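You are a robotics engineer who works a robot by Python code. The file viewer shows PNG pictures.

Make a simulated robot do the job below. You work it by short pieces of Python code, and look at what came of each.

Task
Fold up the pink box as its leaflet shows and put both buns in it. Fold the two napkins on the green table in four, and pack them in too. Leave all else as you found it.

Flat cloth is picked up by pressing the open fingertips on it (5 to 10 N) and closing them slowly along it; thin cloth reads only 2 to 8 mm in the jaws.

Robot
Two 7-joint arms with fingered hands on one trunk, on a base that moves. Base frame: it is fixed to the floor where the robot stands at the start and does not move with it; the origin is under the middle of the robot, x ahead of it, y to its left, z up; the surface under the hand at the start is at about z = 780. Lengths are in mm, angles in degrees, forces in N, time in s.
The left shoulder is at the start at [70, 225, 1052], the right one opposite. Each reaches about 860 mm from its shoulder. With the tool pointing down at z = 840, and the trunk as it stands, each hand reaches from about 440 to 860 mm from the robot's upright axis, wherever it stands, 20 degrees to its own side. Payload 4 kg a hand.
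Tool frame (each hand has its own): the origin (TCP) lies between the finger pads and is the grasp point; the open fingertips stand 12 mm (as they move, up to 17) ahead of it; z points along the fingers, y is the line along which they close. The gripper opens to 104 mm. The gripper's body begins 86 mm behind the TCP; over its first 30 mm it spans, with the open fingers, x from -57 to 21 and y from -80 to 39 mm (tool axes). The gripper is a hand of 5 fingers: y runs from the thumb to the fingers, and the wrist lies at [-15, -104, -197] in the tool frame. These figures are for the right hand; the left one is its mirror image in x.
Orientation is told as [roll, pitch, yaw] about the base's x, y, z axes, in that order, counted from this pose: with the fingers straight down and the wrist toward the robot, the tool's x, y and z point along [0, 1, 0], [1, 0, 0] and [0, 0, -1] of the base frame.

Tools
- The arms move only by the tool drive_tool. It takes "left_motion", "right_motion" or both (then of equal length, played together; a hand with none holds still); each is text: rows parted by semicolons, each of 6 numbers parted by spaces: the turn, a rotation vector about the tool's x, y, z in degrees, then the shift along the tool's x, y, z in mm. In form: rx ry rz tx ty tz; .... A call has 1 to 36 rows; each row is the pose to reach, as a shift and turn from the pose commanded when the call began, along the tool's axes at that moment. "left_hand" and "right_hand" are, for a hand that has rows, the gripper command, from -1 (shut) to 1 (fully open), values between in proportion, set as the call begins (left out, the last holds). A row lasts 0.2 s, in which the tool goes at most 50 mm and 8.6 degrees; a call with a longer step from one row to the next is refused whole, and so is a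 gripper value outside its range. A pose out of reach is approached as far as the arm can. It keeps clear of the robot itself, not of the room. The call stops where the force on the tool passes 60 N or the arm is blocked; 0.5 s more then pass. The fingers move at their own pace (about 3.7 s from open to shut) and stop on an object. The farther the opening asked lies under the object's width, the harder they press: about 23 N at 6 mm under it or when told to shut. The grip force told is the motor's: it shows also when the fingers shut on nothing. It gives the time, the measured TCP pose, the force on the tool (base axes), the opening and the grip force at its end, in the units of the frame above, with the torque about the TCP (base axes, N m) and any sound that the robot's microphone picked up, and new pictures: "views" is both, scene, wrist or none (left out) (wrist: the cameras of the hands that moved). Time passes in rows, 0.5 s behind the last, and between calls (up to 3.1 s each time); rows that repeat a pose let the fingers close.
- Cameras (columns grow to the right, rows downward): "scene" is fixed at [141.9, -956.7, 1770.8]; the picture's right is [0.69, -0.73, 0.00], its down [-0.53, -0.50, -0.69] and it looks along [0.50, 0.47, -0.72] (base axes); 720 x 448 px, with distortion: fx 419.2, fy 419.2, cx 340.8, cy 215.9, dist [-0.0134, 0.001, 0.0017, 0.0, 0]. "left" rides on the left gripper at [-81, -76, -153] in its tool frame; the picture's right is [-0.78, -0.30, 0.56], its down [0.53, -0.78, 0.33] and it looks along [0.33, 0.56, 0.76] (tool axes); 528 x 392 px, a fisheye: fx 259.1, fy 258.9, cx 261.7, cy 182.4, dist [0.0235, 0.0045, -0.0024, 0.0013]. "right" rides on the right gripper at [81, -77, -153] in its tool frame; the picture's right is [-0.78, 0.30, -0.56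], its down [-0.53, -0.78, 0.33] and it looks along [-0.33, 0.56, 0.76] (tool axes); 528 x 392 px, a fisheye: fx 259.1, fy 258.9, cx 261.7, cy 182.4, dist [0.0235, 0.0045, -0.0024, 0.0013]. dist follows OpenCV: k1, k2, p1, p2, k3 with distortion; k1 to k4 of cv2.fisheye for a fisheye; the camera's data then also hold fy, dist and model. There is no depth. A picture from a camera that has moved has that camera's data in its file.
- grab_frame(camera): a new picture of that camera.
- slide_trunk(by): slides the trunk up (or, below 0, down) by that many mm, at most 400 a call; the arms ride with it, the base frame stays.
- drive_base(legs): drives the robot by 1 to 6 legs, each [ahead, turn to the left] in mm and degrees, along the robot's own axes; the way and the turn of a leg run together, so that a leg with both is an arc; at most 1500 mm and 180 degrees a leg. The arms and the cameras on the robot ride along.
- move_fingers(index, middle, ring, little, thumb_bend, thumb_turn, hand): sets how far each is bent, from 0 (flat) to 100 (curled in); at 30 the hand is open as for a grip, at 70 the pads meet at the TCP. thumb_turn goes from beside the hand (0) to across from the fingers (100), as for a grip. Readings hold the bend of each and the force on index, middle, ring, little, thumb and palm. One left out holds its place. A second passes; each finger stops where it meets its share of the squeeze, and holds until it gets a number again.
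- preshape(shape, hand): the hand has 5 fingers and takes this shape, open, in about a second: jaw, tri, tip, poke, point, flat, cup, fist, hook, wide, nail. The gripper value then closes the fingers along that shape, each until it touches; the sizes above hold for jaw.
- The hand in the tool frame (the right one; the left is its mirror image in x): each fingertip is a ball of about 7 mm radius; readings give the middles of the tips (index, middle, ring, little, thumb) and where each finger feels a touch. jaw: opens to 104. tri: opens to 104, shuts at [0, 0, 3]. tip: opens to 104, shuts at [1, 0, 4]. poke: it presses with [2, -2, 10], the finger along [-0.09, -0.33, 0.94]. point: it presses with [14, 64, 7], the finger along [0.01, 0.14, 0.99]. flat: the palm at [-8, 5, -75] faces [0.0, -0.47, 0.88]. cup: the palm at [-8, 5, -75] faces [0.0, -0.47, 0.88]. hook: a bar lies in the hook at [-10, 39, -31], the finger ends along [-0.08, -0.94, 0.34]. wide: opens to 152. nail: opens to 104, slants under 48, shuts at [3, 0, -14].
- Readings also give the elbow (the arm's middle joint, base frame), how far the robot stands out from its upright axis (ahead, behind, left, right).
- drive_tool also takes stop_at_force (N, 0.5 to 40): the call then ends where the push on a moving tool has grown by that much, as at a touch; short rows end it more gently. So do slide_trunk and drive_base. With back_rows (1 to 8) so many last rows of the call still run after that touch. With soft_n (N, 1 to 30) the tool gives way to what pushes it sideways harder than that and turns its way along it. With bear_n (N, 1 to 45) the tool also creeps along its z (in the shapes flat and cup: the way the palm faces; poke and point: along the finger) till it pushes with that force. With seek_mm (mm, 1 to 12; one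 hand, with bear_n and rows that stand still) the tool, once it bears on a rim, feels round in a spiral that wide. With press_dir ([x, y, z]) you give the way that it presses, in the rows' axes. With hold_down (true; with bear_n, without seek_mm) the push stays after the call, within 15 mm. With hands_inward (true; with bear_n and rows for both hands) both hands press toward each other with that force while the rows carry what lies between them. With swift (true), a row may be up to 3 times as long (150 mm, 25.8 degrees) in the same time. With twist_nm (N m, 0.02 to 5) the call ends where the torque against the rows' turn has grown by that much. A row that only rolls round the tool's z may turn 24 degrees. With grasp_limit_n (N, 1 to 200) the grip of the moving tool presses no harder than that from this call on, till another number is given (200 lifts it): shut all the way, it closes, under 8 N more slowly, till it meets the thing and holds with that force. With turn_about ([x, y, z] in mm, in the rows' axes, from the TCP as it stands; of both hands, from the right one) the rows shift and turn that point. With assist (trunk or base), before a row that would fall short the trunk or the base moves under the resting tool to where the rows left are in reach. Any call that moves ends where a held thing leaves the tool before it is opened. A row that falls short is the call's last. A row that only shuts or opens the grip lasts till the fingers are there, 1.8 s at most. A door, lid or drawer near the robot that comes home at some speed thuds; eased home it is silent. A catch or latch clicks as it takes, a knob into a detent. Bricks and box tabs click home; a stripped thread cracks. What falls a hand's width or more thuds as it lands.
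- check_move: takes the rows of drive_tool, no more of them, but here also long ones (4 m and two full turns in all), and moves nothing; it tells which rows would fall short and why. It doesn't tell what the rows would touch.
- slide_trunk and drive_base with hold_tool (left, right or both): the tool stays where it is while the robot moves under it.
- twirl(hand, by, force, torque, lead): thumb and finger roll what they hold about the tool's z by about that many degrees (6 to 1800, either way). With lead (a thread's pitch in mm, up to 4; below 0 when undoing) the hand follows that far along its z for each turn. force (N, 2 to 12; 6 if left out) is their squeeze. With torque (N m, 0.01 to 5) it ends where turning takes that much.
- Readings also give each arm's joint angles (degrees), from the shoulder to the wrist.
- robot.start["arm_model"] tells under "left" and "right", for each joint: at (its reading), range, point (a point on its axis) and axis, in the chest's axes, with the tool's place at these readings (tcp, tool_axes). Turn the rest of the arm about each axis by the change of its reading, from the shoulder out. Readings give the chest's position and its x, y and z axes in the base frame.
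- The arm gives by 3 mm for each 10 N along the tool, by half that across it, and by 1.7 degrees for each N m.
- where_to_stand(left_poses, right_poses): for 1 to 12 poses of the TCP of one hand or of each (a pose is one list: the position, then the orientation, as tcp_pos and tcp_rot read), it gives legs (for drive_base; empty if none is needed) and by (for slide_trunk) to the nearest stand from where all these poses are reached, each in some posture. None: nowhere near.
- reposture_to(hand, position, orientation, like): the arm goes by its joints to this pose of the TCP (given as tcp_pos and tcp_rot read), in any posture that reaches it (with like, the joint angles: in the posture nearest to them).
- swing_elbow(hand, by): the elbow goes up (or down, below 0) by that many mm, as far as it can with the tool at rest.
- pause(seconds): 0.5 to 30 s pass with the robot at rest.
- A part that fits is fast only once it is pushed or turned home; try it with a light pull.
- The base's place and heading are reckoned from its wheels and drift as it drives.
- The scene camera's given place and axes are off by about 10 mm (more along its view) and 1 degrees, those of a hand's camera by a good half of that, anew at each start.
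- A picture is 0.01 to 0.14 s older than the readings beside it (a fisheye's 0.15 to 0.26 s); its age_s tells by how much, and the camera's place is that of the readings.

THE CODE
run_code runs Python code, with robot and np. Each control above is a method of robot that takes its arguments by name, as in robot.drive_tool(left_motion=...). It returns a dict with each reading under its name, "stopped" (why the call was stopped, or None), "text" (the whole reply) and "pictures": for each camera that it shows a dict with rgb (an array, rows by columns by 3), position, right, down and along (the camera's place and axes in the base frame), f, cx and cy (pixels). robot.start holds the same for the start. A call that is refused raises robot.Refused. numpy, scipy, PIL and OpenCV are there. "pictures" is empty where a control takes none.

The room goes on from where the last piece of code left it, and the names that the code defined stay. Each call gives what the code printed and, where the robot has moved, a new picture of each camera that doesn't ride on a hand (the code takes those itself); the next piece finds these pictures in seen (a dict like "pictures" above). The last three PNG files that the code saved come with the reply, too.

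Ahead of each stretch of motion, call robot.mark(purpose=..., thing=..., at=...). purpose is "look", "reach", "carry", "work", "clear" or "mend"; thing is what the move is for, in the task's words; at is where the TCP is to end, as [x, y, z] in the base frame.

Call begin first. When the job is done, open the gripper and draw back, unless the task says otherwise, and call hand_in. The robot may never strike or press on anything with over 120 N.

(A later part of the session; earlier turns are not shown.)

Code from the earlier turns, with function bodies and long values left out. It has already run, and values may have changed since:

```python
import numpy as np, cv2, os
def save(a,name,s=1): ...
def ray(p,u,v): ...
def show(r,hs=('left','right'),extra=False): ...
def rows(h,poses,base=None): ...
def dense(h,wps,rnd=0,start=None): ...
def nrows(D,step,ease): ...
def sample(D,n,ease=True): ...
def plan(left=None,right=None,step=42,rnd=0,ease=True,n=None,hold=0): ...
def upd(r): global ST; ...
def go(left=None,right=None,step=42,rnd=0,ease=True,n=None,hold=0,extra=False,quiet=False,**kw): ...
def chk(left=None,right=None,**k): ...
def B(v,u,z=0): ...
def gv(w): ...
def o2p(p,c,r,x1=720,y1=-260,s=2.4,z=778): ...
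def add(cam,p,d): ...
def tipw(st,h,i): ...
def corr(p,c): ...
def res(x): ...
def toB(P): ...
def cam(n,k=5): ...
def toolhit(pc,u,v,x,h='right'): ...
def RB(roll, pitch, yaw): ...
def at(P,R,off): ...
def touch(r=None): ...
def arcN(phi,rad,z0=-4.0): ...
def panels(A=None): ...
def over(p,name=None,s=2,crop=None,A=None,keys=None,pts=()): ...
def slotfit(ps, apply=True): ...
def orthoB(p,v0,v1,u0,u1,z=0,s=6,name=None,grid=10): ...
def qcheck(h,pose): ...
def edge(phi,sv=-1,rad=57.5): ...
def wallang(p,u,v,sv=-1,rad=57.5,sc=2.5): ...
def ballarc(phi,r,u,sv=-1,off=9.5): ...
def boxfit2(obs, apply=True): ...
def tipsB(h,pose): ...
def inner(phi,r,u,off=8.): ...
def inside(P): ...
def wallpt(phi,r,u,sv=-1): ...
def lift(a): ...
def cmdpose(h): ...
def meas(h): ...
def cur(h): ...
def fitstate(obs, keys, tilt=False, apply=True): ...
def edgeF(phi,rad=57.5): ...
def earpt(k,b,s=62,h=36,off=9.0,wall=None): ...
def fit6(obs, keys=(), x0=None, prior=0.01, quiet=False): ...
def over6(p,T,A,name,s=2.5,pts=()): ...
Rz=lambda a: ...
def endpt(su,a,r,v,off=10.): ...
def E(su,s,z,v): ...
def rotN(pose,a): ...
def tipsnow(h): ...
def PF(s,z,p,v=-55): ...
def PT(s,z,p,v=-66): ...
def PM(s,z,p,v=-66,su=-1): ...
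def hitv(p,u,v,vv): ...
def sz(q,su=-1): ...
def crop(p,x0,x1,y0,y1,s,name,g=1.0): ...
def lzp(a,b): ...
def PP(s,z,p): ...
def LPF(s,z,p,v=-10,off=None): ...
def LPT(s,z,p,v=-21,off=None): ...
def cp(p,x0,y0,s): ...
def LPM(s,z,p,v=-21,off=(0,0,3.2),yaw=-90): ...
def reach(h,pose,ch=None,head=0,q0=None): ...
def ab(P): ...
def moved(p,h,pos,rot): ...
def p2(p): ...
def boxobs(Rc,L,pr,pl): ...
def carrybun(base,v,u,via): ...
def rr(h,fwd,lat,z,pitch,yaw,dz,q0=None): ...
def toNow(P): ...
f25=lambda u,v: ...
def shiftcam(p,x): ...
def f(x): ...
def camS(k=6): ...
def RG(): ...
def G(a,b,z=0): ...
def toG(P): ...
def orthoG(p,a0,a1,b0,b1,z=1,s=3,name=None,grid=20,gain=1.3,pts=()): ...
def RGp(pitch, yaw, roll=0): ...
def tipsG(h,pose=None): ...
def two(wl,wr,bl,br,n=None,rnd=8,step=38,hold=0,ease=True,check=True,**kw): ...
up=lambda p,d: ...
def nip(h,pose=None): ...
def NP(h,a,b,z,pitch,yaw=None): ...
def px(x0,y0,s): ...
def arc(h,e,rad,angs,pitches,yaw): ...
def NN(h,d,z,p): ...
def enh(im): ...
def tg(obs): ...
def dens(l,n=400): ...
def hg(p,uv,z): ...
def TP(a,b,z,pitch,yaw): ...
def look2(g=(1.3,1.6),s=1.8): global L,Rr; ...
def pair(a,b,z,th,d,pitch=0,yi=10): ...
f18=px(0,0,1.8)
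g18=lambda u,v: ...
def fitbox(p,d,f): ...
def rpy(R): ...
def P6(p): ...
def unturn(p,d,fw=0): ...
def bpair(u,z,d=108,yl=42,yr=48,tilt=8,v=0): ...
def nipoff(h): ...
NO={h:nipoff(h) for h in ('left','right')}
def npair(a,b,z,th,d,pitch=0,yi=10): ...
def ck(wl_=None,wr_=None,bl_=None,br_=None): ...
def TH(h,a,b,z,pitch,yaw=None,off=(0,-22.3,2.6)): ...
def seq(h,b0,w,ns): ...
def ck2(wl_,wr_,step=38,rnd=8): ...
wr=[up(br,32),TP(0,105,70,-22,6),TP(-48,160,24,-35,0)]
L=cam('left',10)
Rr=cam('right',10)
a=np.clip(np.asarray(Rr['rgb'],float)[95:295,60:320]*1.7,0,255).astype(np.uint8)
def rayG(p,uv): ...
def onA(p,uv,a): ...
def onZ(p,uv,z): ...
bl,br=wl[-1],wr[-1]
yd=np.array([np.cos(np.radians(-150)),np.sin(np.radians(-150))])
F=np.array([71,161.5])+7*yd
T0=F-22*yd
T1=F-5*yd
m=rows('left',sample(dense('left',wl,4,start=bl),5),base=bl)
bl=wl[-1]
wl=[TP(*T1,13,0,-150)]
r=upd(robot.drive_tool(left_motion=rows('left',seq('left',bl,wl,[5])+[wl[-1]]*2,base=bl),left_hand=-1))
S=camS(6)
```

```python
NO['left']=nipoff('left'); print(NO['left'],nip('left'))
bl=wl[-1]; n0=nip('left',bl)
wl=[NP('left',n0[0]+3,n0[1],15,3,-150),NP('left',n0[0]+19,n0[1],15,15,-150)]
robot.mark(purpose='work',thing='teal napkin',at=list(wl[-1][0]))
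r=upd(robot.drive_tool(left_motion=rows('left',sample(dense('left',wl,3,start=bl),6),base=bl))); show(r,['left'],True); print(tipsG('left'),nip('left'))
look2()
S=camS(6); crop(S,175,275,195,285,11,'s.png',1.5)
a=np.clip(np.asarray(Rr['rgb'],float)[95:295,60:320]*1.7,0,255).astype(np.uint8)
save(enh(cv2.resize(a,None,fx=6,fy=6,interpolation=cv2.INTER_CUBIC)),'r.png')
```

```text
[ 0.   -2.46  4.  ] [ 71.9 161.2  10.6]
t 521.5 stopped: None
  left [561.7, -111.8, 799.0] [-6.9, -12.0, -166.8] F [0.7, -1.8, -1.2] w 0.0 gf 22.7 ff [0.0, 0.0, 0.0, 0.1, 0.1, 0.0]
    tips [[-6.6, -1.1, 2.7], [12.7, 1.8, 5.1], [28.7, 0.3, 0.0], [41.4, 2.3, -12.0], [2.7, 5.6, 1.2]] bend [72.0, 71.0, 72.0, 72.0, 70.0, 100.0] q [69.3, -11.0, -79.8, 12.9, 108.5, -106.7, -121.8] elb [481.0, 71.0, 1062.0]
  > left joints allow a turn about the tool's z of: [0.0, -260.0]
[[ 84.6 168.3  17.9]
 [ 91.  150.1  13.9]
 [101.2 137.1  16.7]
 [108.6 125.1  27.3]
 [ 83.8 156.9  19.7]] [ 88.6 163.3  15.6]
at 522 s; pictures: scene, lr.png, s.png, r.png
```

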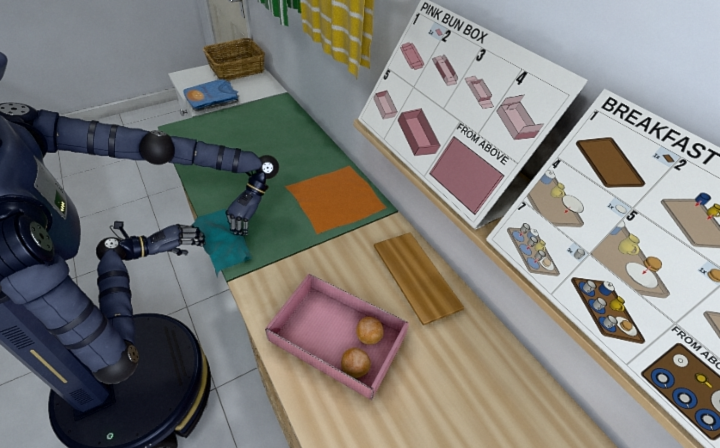

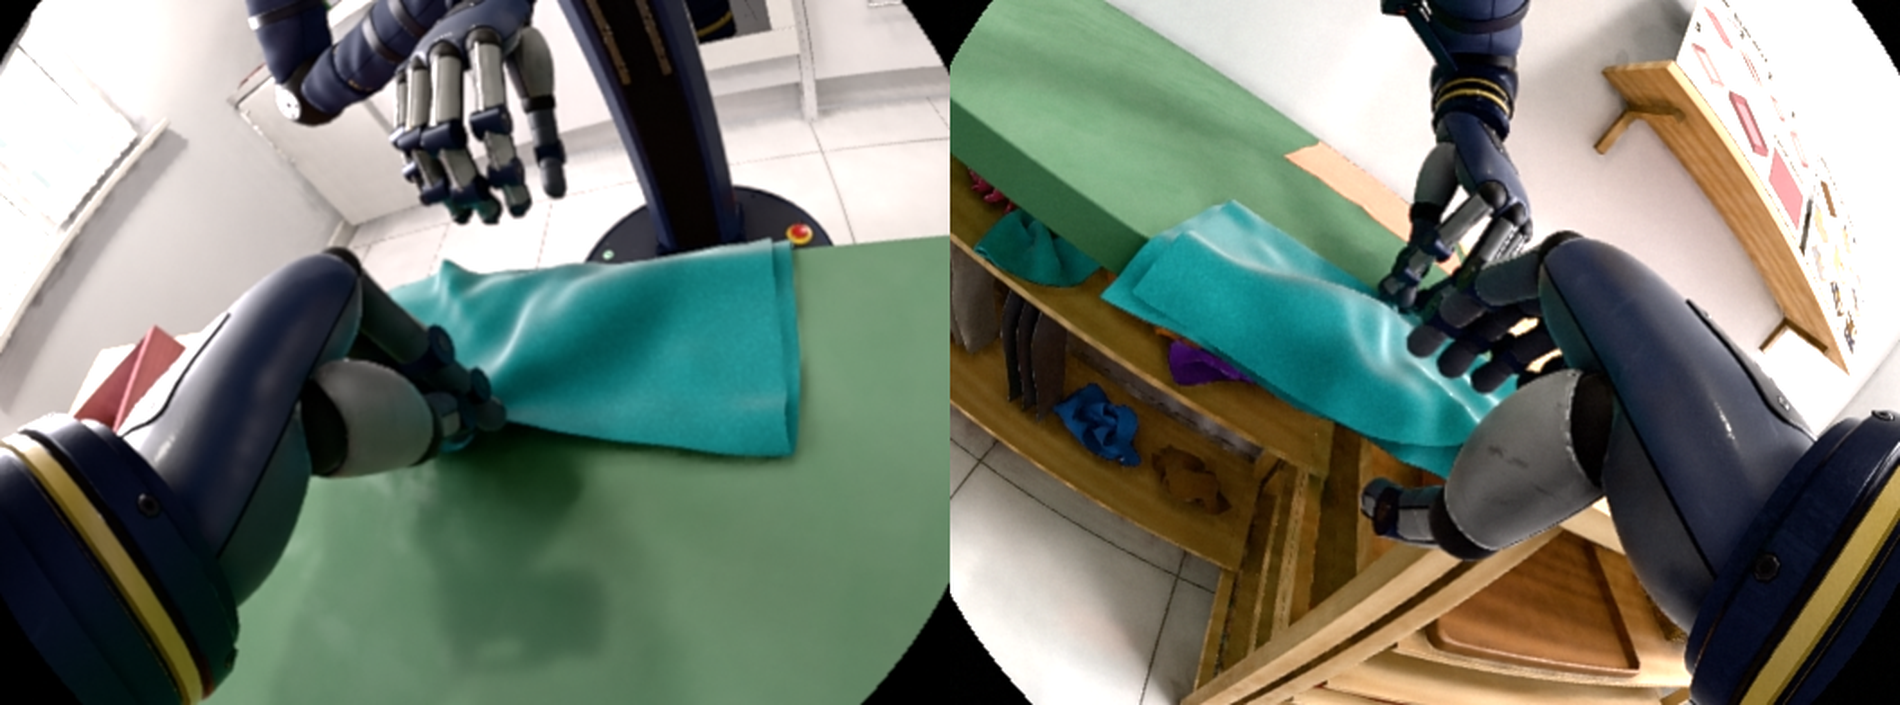

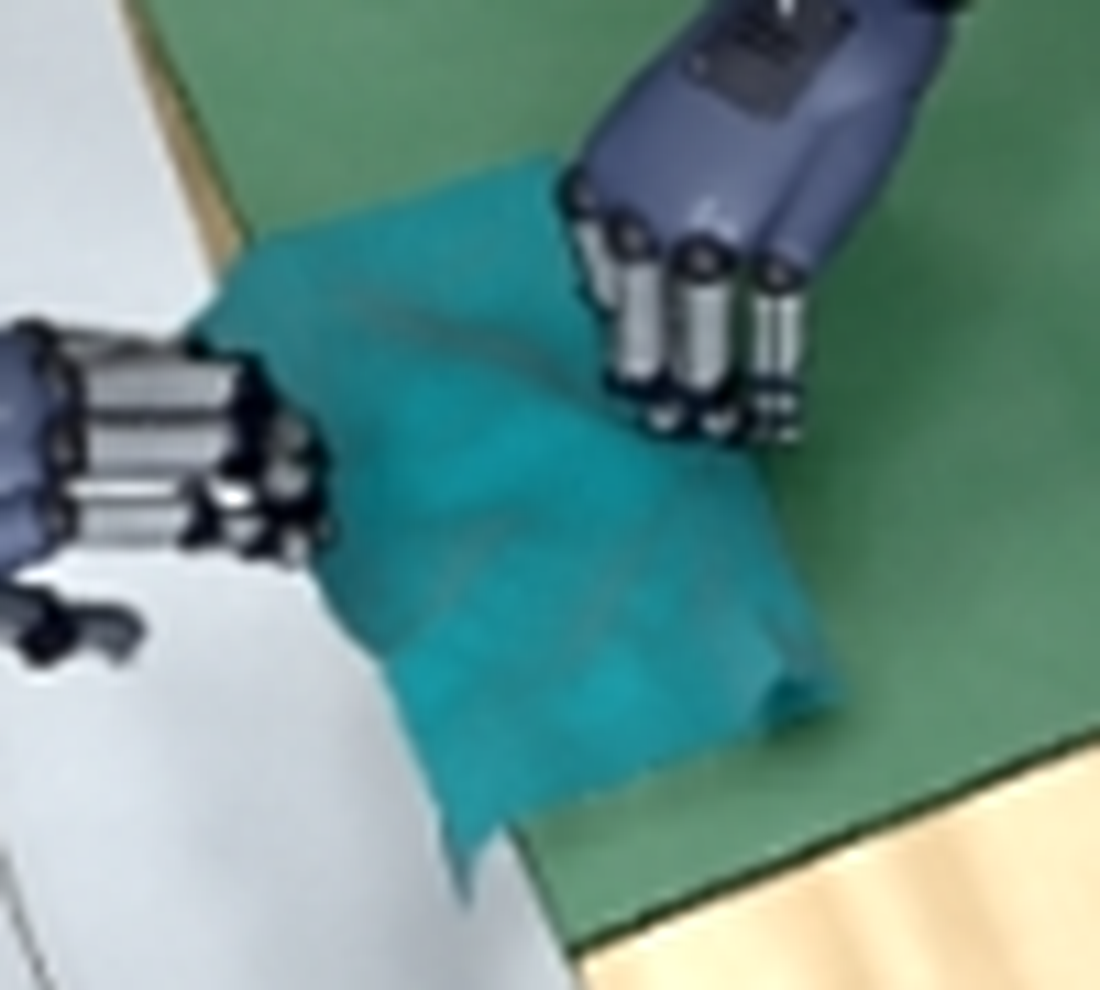

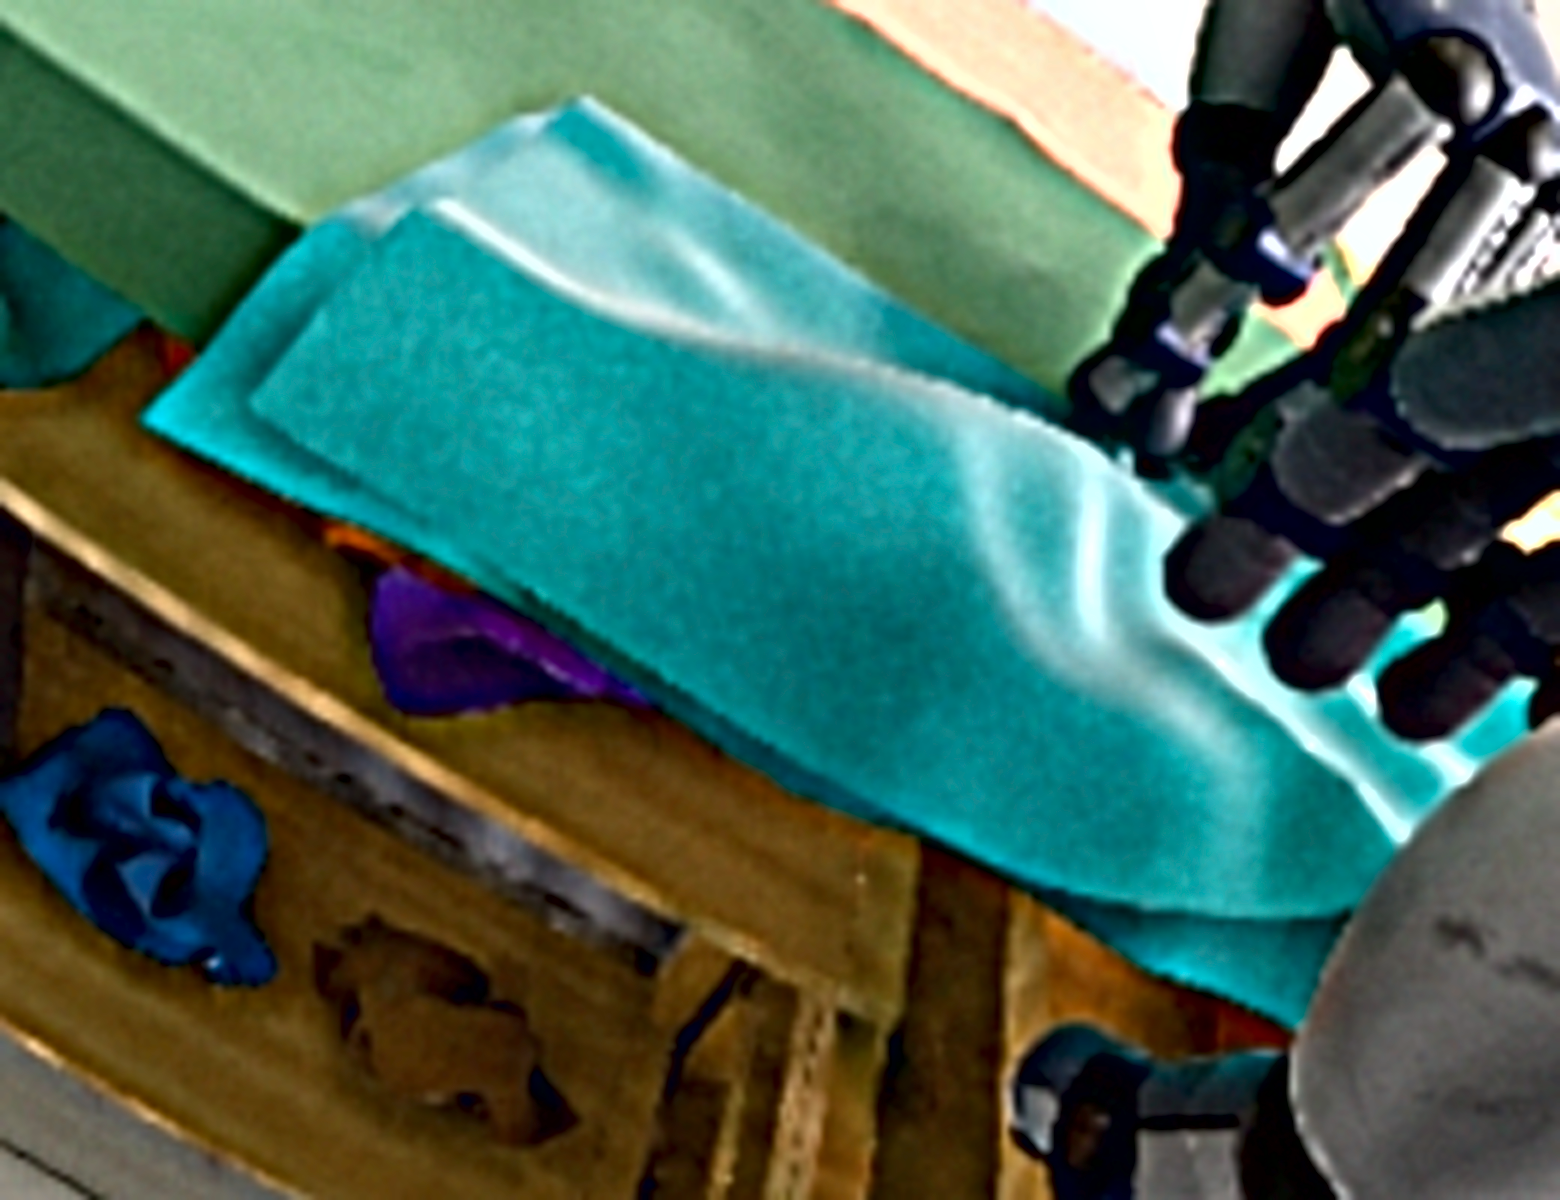

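```python
L=cam('left',10); Rr=cam('right',10)
fr=px(60,95,6)
for q in [(143,420),(420,560),(650,705),(800,795),(920,835),(1020,882),(1150,970),(1300,1030),(1100,898),(1250,918)]:
    print(q,[onA(Rr,fr(*q),a)[1:].tolist() for a in (-12,-18,-24)])
for q in [(770,240),(700,250),(620,260),(560,265),(500,268),(470,268),(443,258)]:
    print(q,[onZ(L,f18(*q),z)[:2].tolist() for z in (4,-4,-12,-20)])
a=np.hstack([np.clip(L['rgb'][180:280,220:330]*2.6,0,255),np.clip(Rr['rgb'][115:215,200:310]*2.2,0,255)]); save(a,'z.png',8)
fs=px(175,195,11)
for q in [(310,570),(350,632),(385,660)]: print('S',[onZ(S,fs(*q),z)[:2].tolist() for z in (0,-10,-20,-30)])
```

```text
(143, 420) [[299.6, -34.2], [297.5, -29.6], [295.4, -25.0]]
(420, 560) [[253.7, -27.9], [253.1, -23.5], [252.5, -19.1]]
(650, 705) [[215.0, -28.5], [215.7, -24.0], [216.4, -19.6]]
(800, 795) [[189.3, -28.9], [190.9, -24.5], [192.4, -20.0]]
(920, 835) [[171.1, -24.5], [173.3, -20.2], [175.4, -15.9]]
(1020, 882) [[154.0, -23.3], [156.7, -19.0], [159.4, -14.7]]
(1150, 970) [[126.9, -26.5], [130.5, -22.1], [134.1, -17.7]]
(1300, 1030) [[98.1, -23.6], [102.6, -19.3], [107.2, -15.0]]
(1100, 898) [[142.3, -18.8], [145.4, -14.6], [148.5, -10.5]]
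(1250, 918) [[120.8, -8.8], [124.6, -5.0], [128.4, -1.2]]
(770, 240) [[-2.8, 282.4], [-10.3, 282.9], [-17.8, 283.4], [-25.3, 283.9]]
(700, 250) [[-1.7, 249.3], [-9.1, 248.2], [-16.5, 247.1], [-23.9, 246.0]]
(620, 260) [[-1.7, 209.8], [-9.1, 206.8], [-16.5, 203.8], [-23.9, 200.7]]
(560, 265) [[-3.9, 177.1], [-11.4, 172.5], [-18.9, 167.8], [-26.4, 163.2]]
(500, 268) [[-8.3, 139.4], [-16.1, 132.9], [-23.8, 126.4], [-31.5, 120.0]]
(470, 268) [[-12.3, 117.5], [-20.2, 109.9], [-28.2, 102.4], [-36.1, 94.9]]
(443, 258) [[-25.4, 92.1], [-34.0, 83.4], [-42.5, 74.6], [-51.1, 65.8]]
S [[-21.2, 162.0], [-20.8, 171.5], [-20.4, 181.1], [-19.9, 190.6]]
S [[-17.9, 134.3], [-17.4, 143.6], [-16.9, 152.9], [-16.5, 162.1]]
S [[-12.3, 119.8], [-11.7, 129.0], [-11.2, 138.1], [-10.7, 147.2]]
at 522 s; pictures: z.png
```

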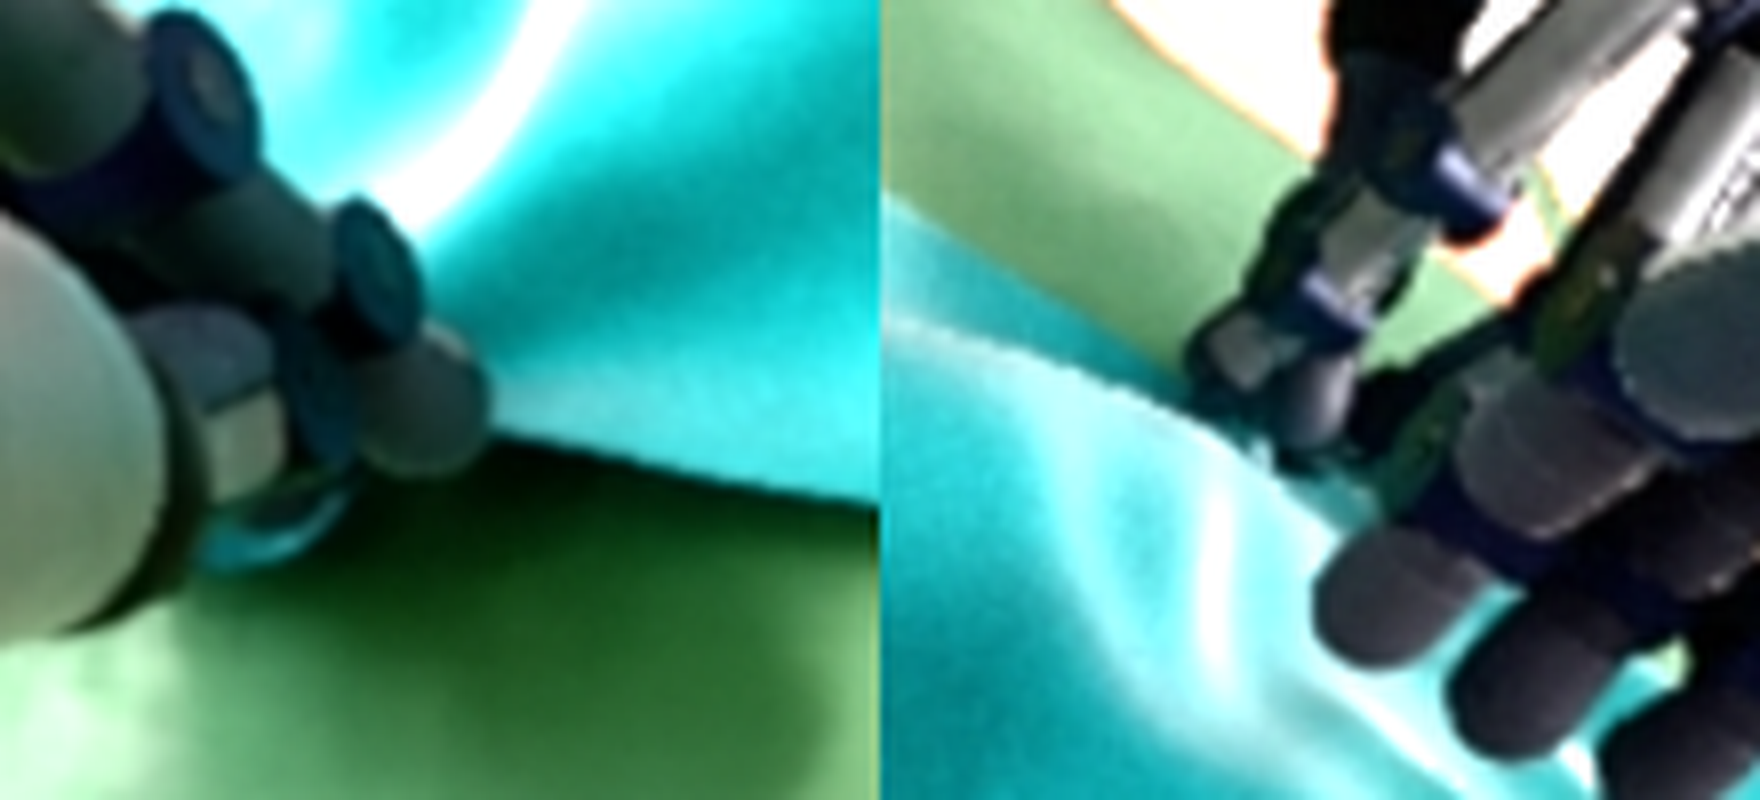

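```python
NO['left']=np.array([5.,2.,5.]); bl=wl[-1]; n0=nip('left',bl); print(n0)
wl=[NP('left',n0[0]+9,n0[1]+2,15,13,-138)]
print(ck(wl))
for p in (-40,-45,-50):
    print(p,ck(None,[TH('right',-30,164,-25,p,0,(0.3,-35.1,2.9)),TH('right',-9.5,164,-28,p,0,(0.3,-35.1,2.9))],None,wr[-1]))
robot.mark(purpose='work',thing='teal napkin',at=list(wl[-1][0]))
r=upd(robot.drive_tool(left_motion=rows('left',sample(dense('left',wl,0,start=bl),4),base=bl))); show(r,['left'],True); print(tipsG('left'),nip('left'))
look2()
S=camS(6); crop(S,175,275,195,285,11,'s.png',1.5)
a=np.clip(np.asarray(Rr['rgb'],float)[95:295,60:320]*1.7,0,255).astype(np.uint8)
save(enh(cv2.resize(a,None,fx=6,fy=6,interpolation=cv2.INTER_CUBIC)),'r.png')
```

```text
[ 88.8 155.1  14.4]
every row is in reach
-40 every row is in reach
-45 every row is in reach
-50 every row is in reach
t 522.9 stopped: None
  left [568.8, -114.0, 800.4] [-8.0, -9.0, -154.9] F [-0.1, -2.3, 0.1] w 0.0 gf 22.8 ff [0.0, 0.0, 0.0, 0.1, 0.0, 0.0]
    tips [[-6.6, -1.1, 2.7], [12.7, 1.8, 5.1], [28.7, 0.3, 0.0], [41.4, 2.3, -12.0], [2.7, 5.6, 1.2]] bend [72.0, 71.0, 72.0, 72.0, 70.0, 100.0] q [67.2, 0.0, -76.8, 33.2, 109.3, -97.1, -103.2] elb [506.0, 129.0, 1048.0]
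  > left joints allow a turn about the tool's z of: [10.0, -240.0]
[[ 90.8 167.7  19.5]
 [100.9 151.4  14.9]
 [113.5 140.6  17.5]
 [122.9 129.8  27.8]
 [ 92.4 156.3  20.7]] [ 95.7 157.   16.1]
at 535 s; pictures: scene, lr.png, s.png, r.png
```

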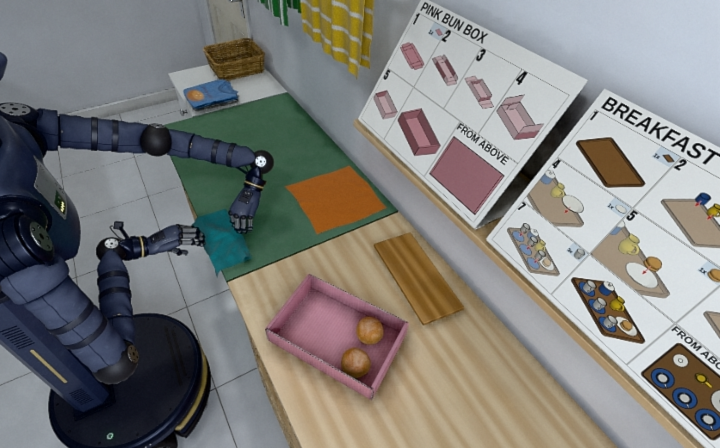

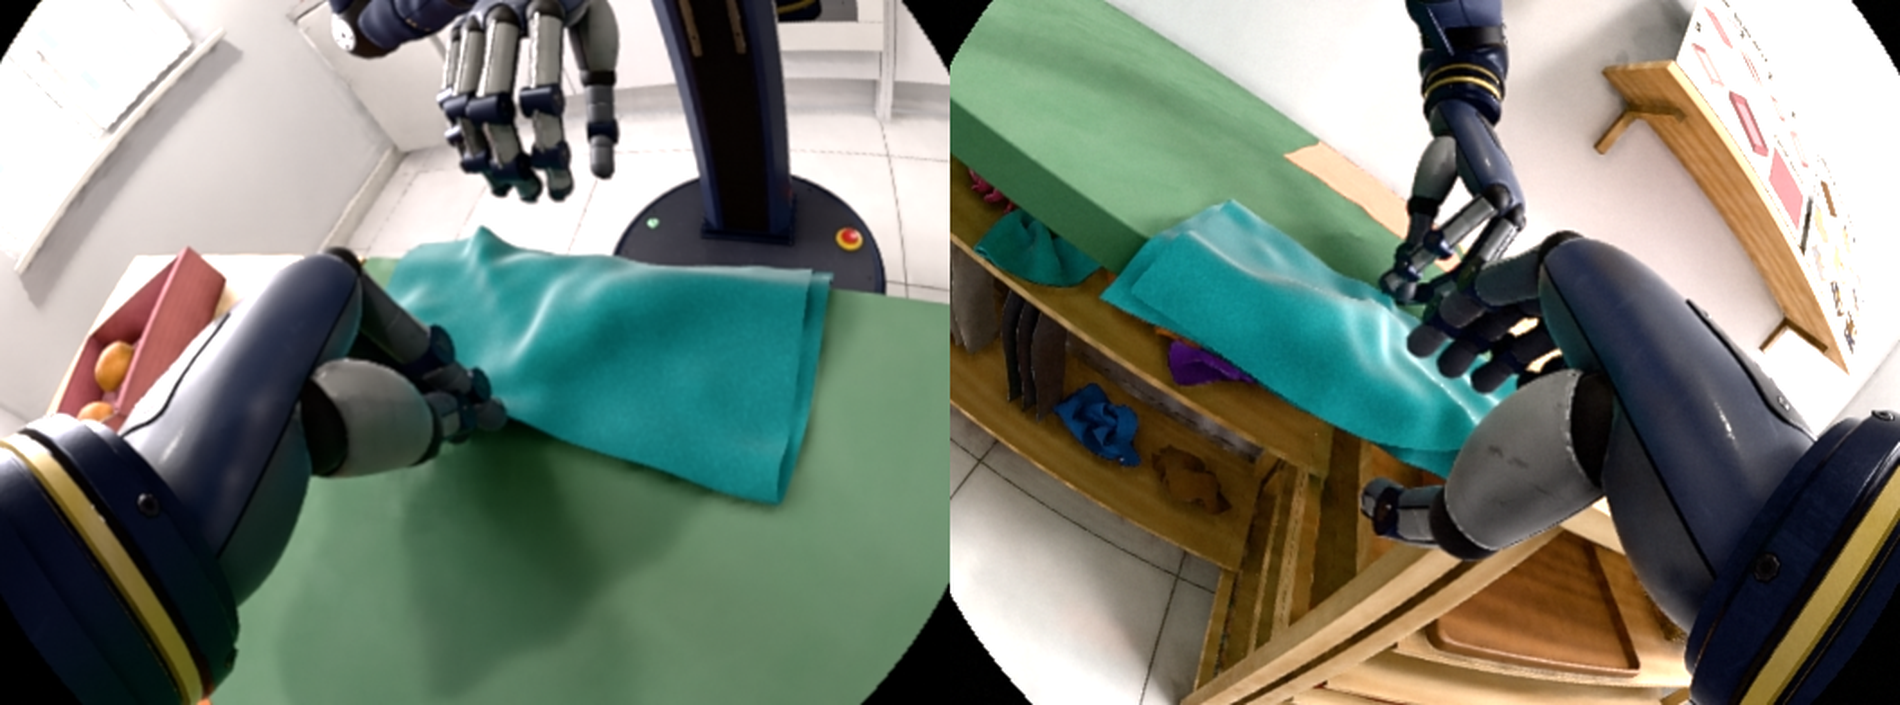

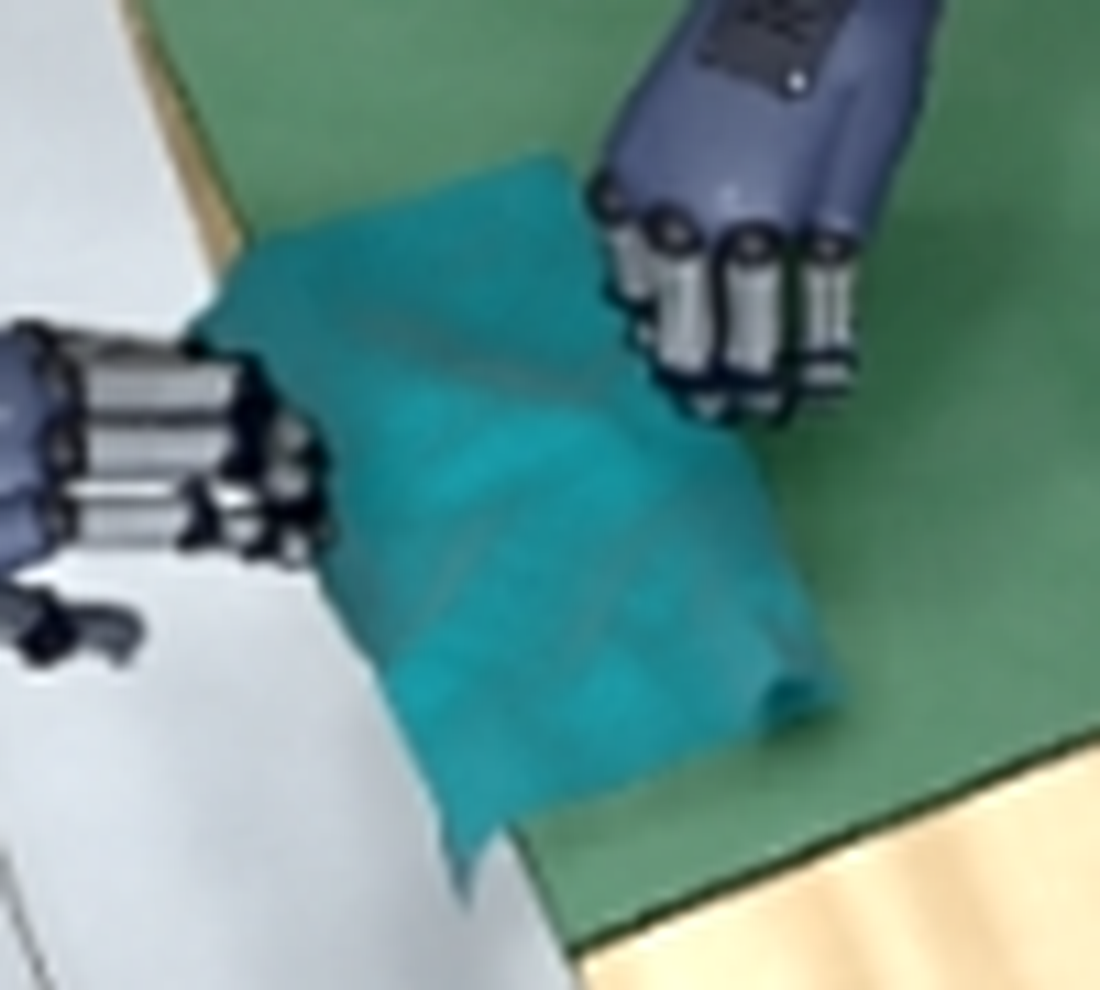

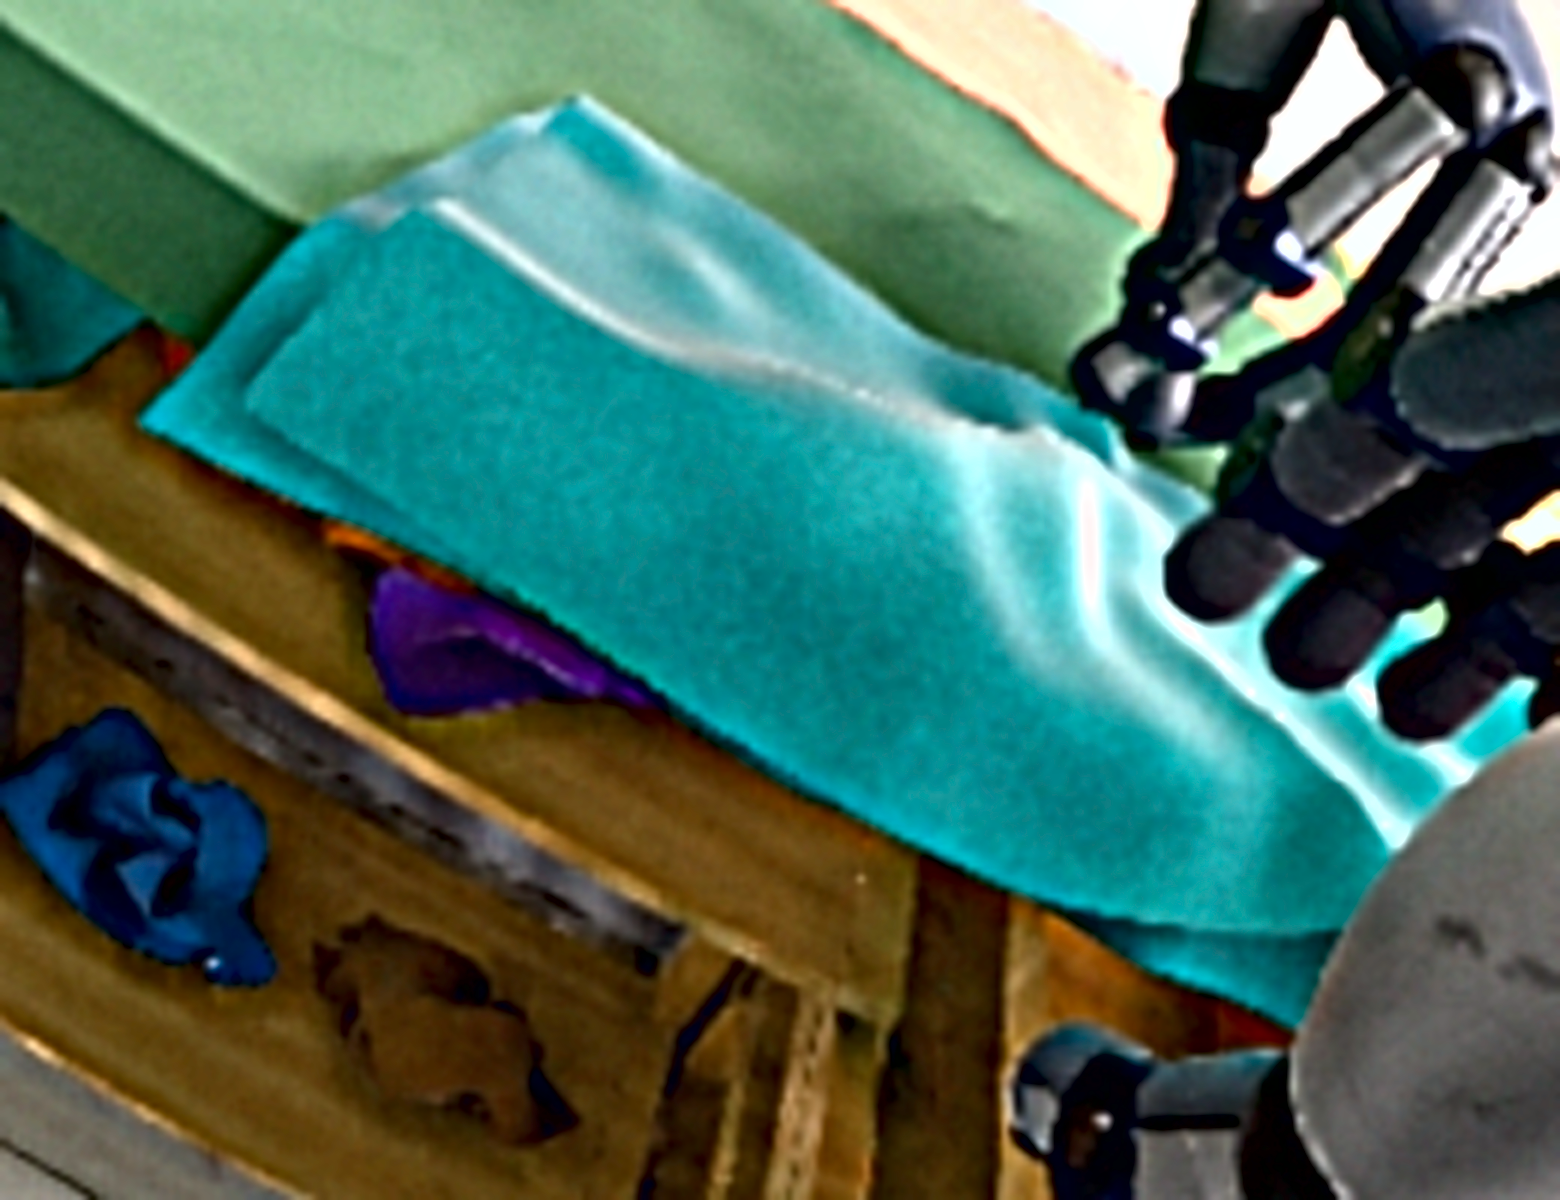

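```python
bl,br=wl[-1],wr[-1]
TO=(0.3,-37.0,2.9)
wr=[TH('right',a,163,z,-50,0,TO) for a,z in [(-52,-37),(-26,-39),(-10,-38),(-11,-28),(-15,-17),(-18,-6),(-16,1)]]
wl=[TP(100,172,40,4,-145)]
Dr=dense('right',wr,2.5,start=br); n=nrows(Dr,13,True); print(n)
a=sample(dense('left',wl,0,start=bl),6); a+= [a[-1]]*(n-6)
m=dict(left_motion=rows('left',a,base=bl),right_motion=rows('right',sample(Dr,n),base=br))
t=robot.check_move(**m)['text']; assert t.startswith('every'),t
robot.mark(purpose='reach',thing='teal napkin',at=list(wr[-1][0]))
r=upd(robot.drive_tool(**m,left_hand=gv(32),right_hand=gv(56))); show(r,extra=True); print(tipsG('right'))
look2()
S=camS(6); crop(S,175,275,195,285,11,'s.png',1.5)
a=np.clip(np.asarray(Rr['rgb'],float)[140:340,100:360]*1.7,0,255).astype(np.uint8)
save(enh(cv2.resize(a,None,fx=6,fy=6,interpolation=cv2.INTER_CUBIC)),'r.png')
```

```text
16
t 541.1 stopped: None
  left [574.3, -105.1, 819.7] [-1.4, -2.3, -162.4] F [-0.1, -2.4, -0.8] w 33.3 gf 0.1 ff [0.1, 0.1, 0.0, 0.1, 0.0, 0.0]
    tips [[-5.5, 23.4, 3.1], [11.0, 23.7, 4.0], [27.6, 22.4, 0.9], [42.8, 25.0, -11.5], [-0.2, -23.6, 2.7]] bend [58.0, 57.0, 58.0, 58.0, 57.0, 100.0] q [69.3, 7.6, -79.6, 50.8, 107.6, -92.5, -102.4] elb [523.0, 169.0, 1059.0]
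  right [484.1, -86.7, 810.5] [1.5, -50.0, -18.2] F [0.3, 0.5, -3.0] w 55.1 gf 0.0 ff [0.0, 0.0, 0.0, 0.1, 0.1, 0.0]
    tips [[6.2, 35.1, 3.8], [-11.4, 34.9, 4.0], [-28.4, 35.8, 0.6], [-43.2, 38.4, -11.9], [-0.5, -35.5, 2.6]] bend [49.0, 49.0, 48.0, 48.0, 49.0, 100.0] q [13.9, 22.3, -79.7, 110.9, -69.1, -79.0, 89.1] elb [119.0, -308.0, 869.0]
  > left joints allow a turn about the tool's z of: [70.0, -260.0]
  > right joints allow a turn about the tool's z of: [80.0, -210.0]
[[ 31.4 168.5  56.1]
 [ 31.5 150.9  55.5]
 [ 29.7 133.9  58.1]
 [ 21.9 118.8  67.8]
 [-14.9 162.3   2.6]]
at 541 s; pictures: scene, lr.png, s.png, r.png
```

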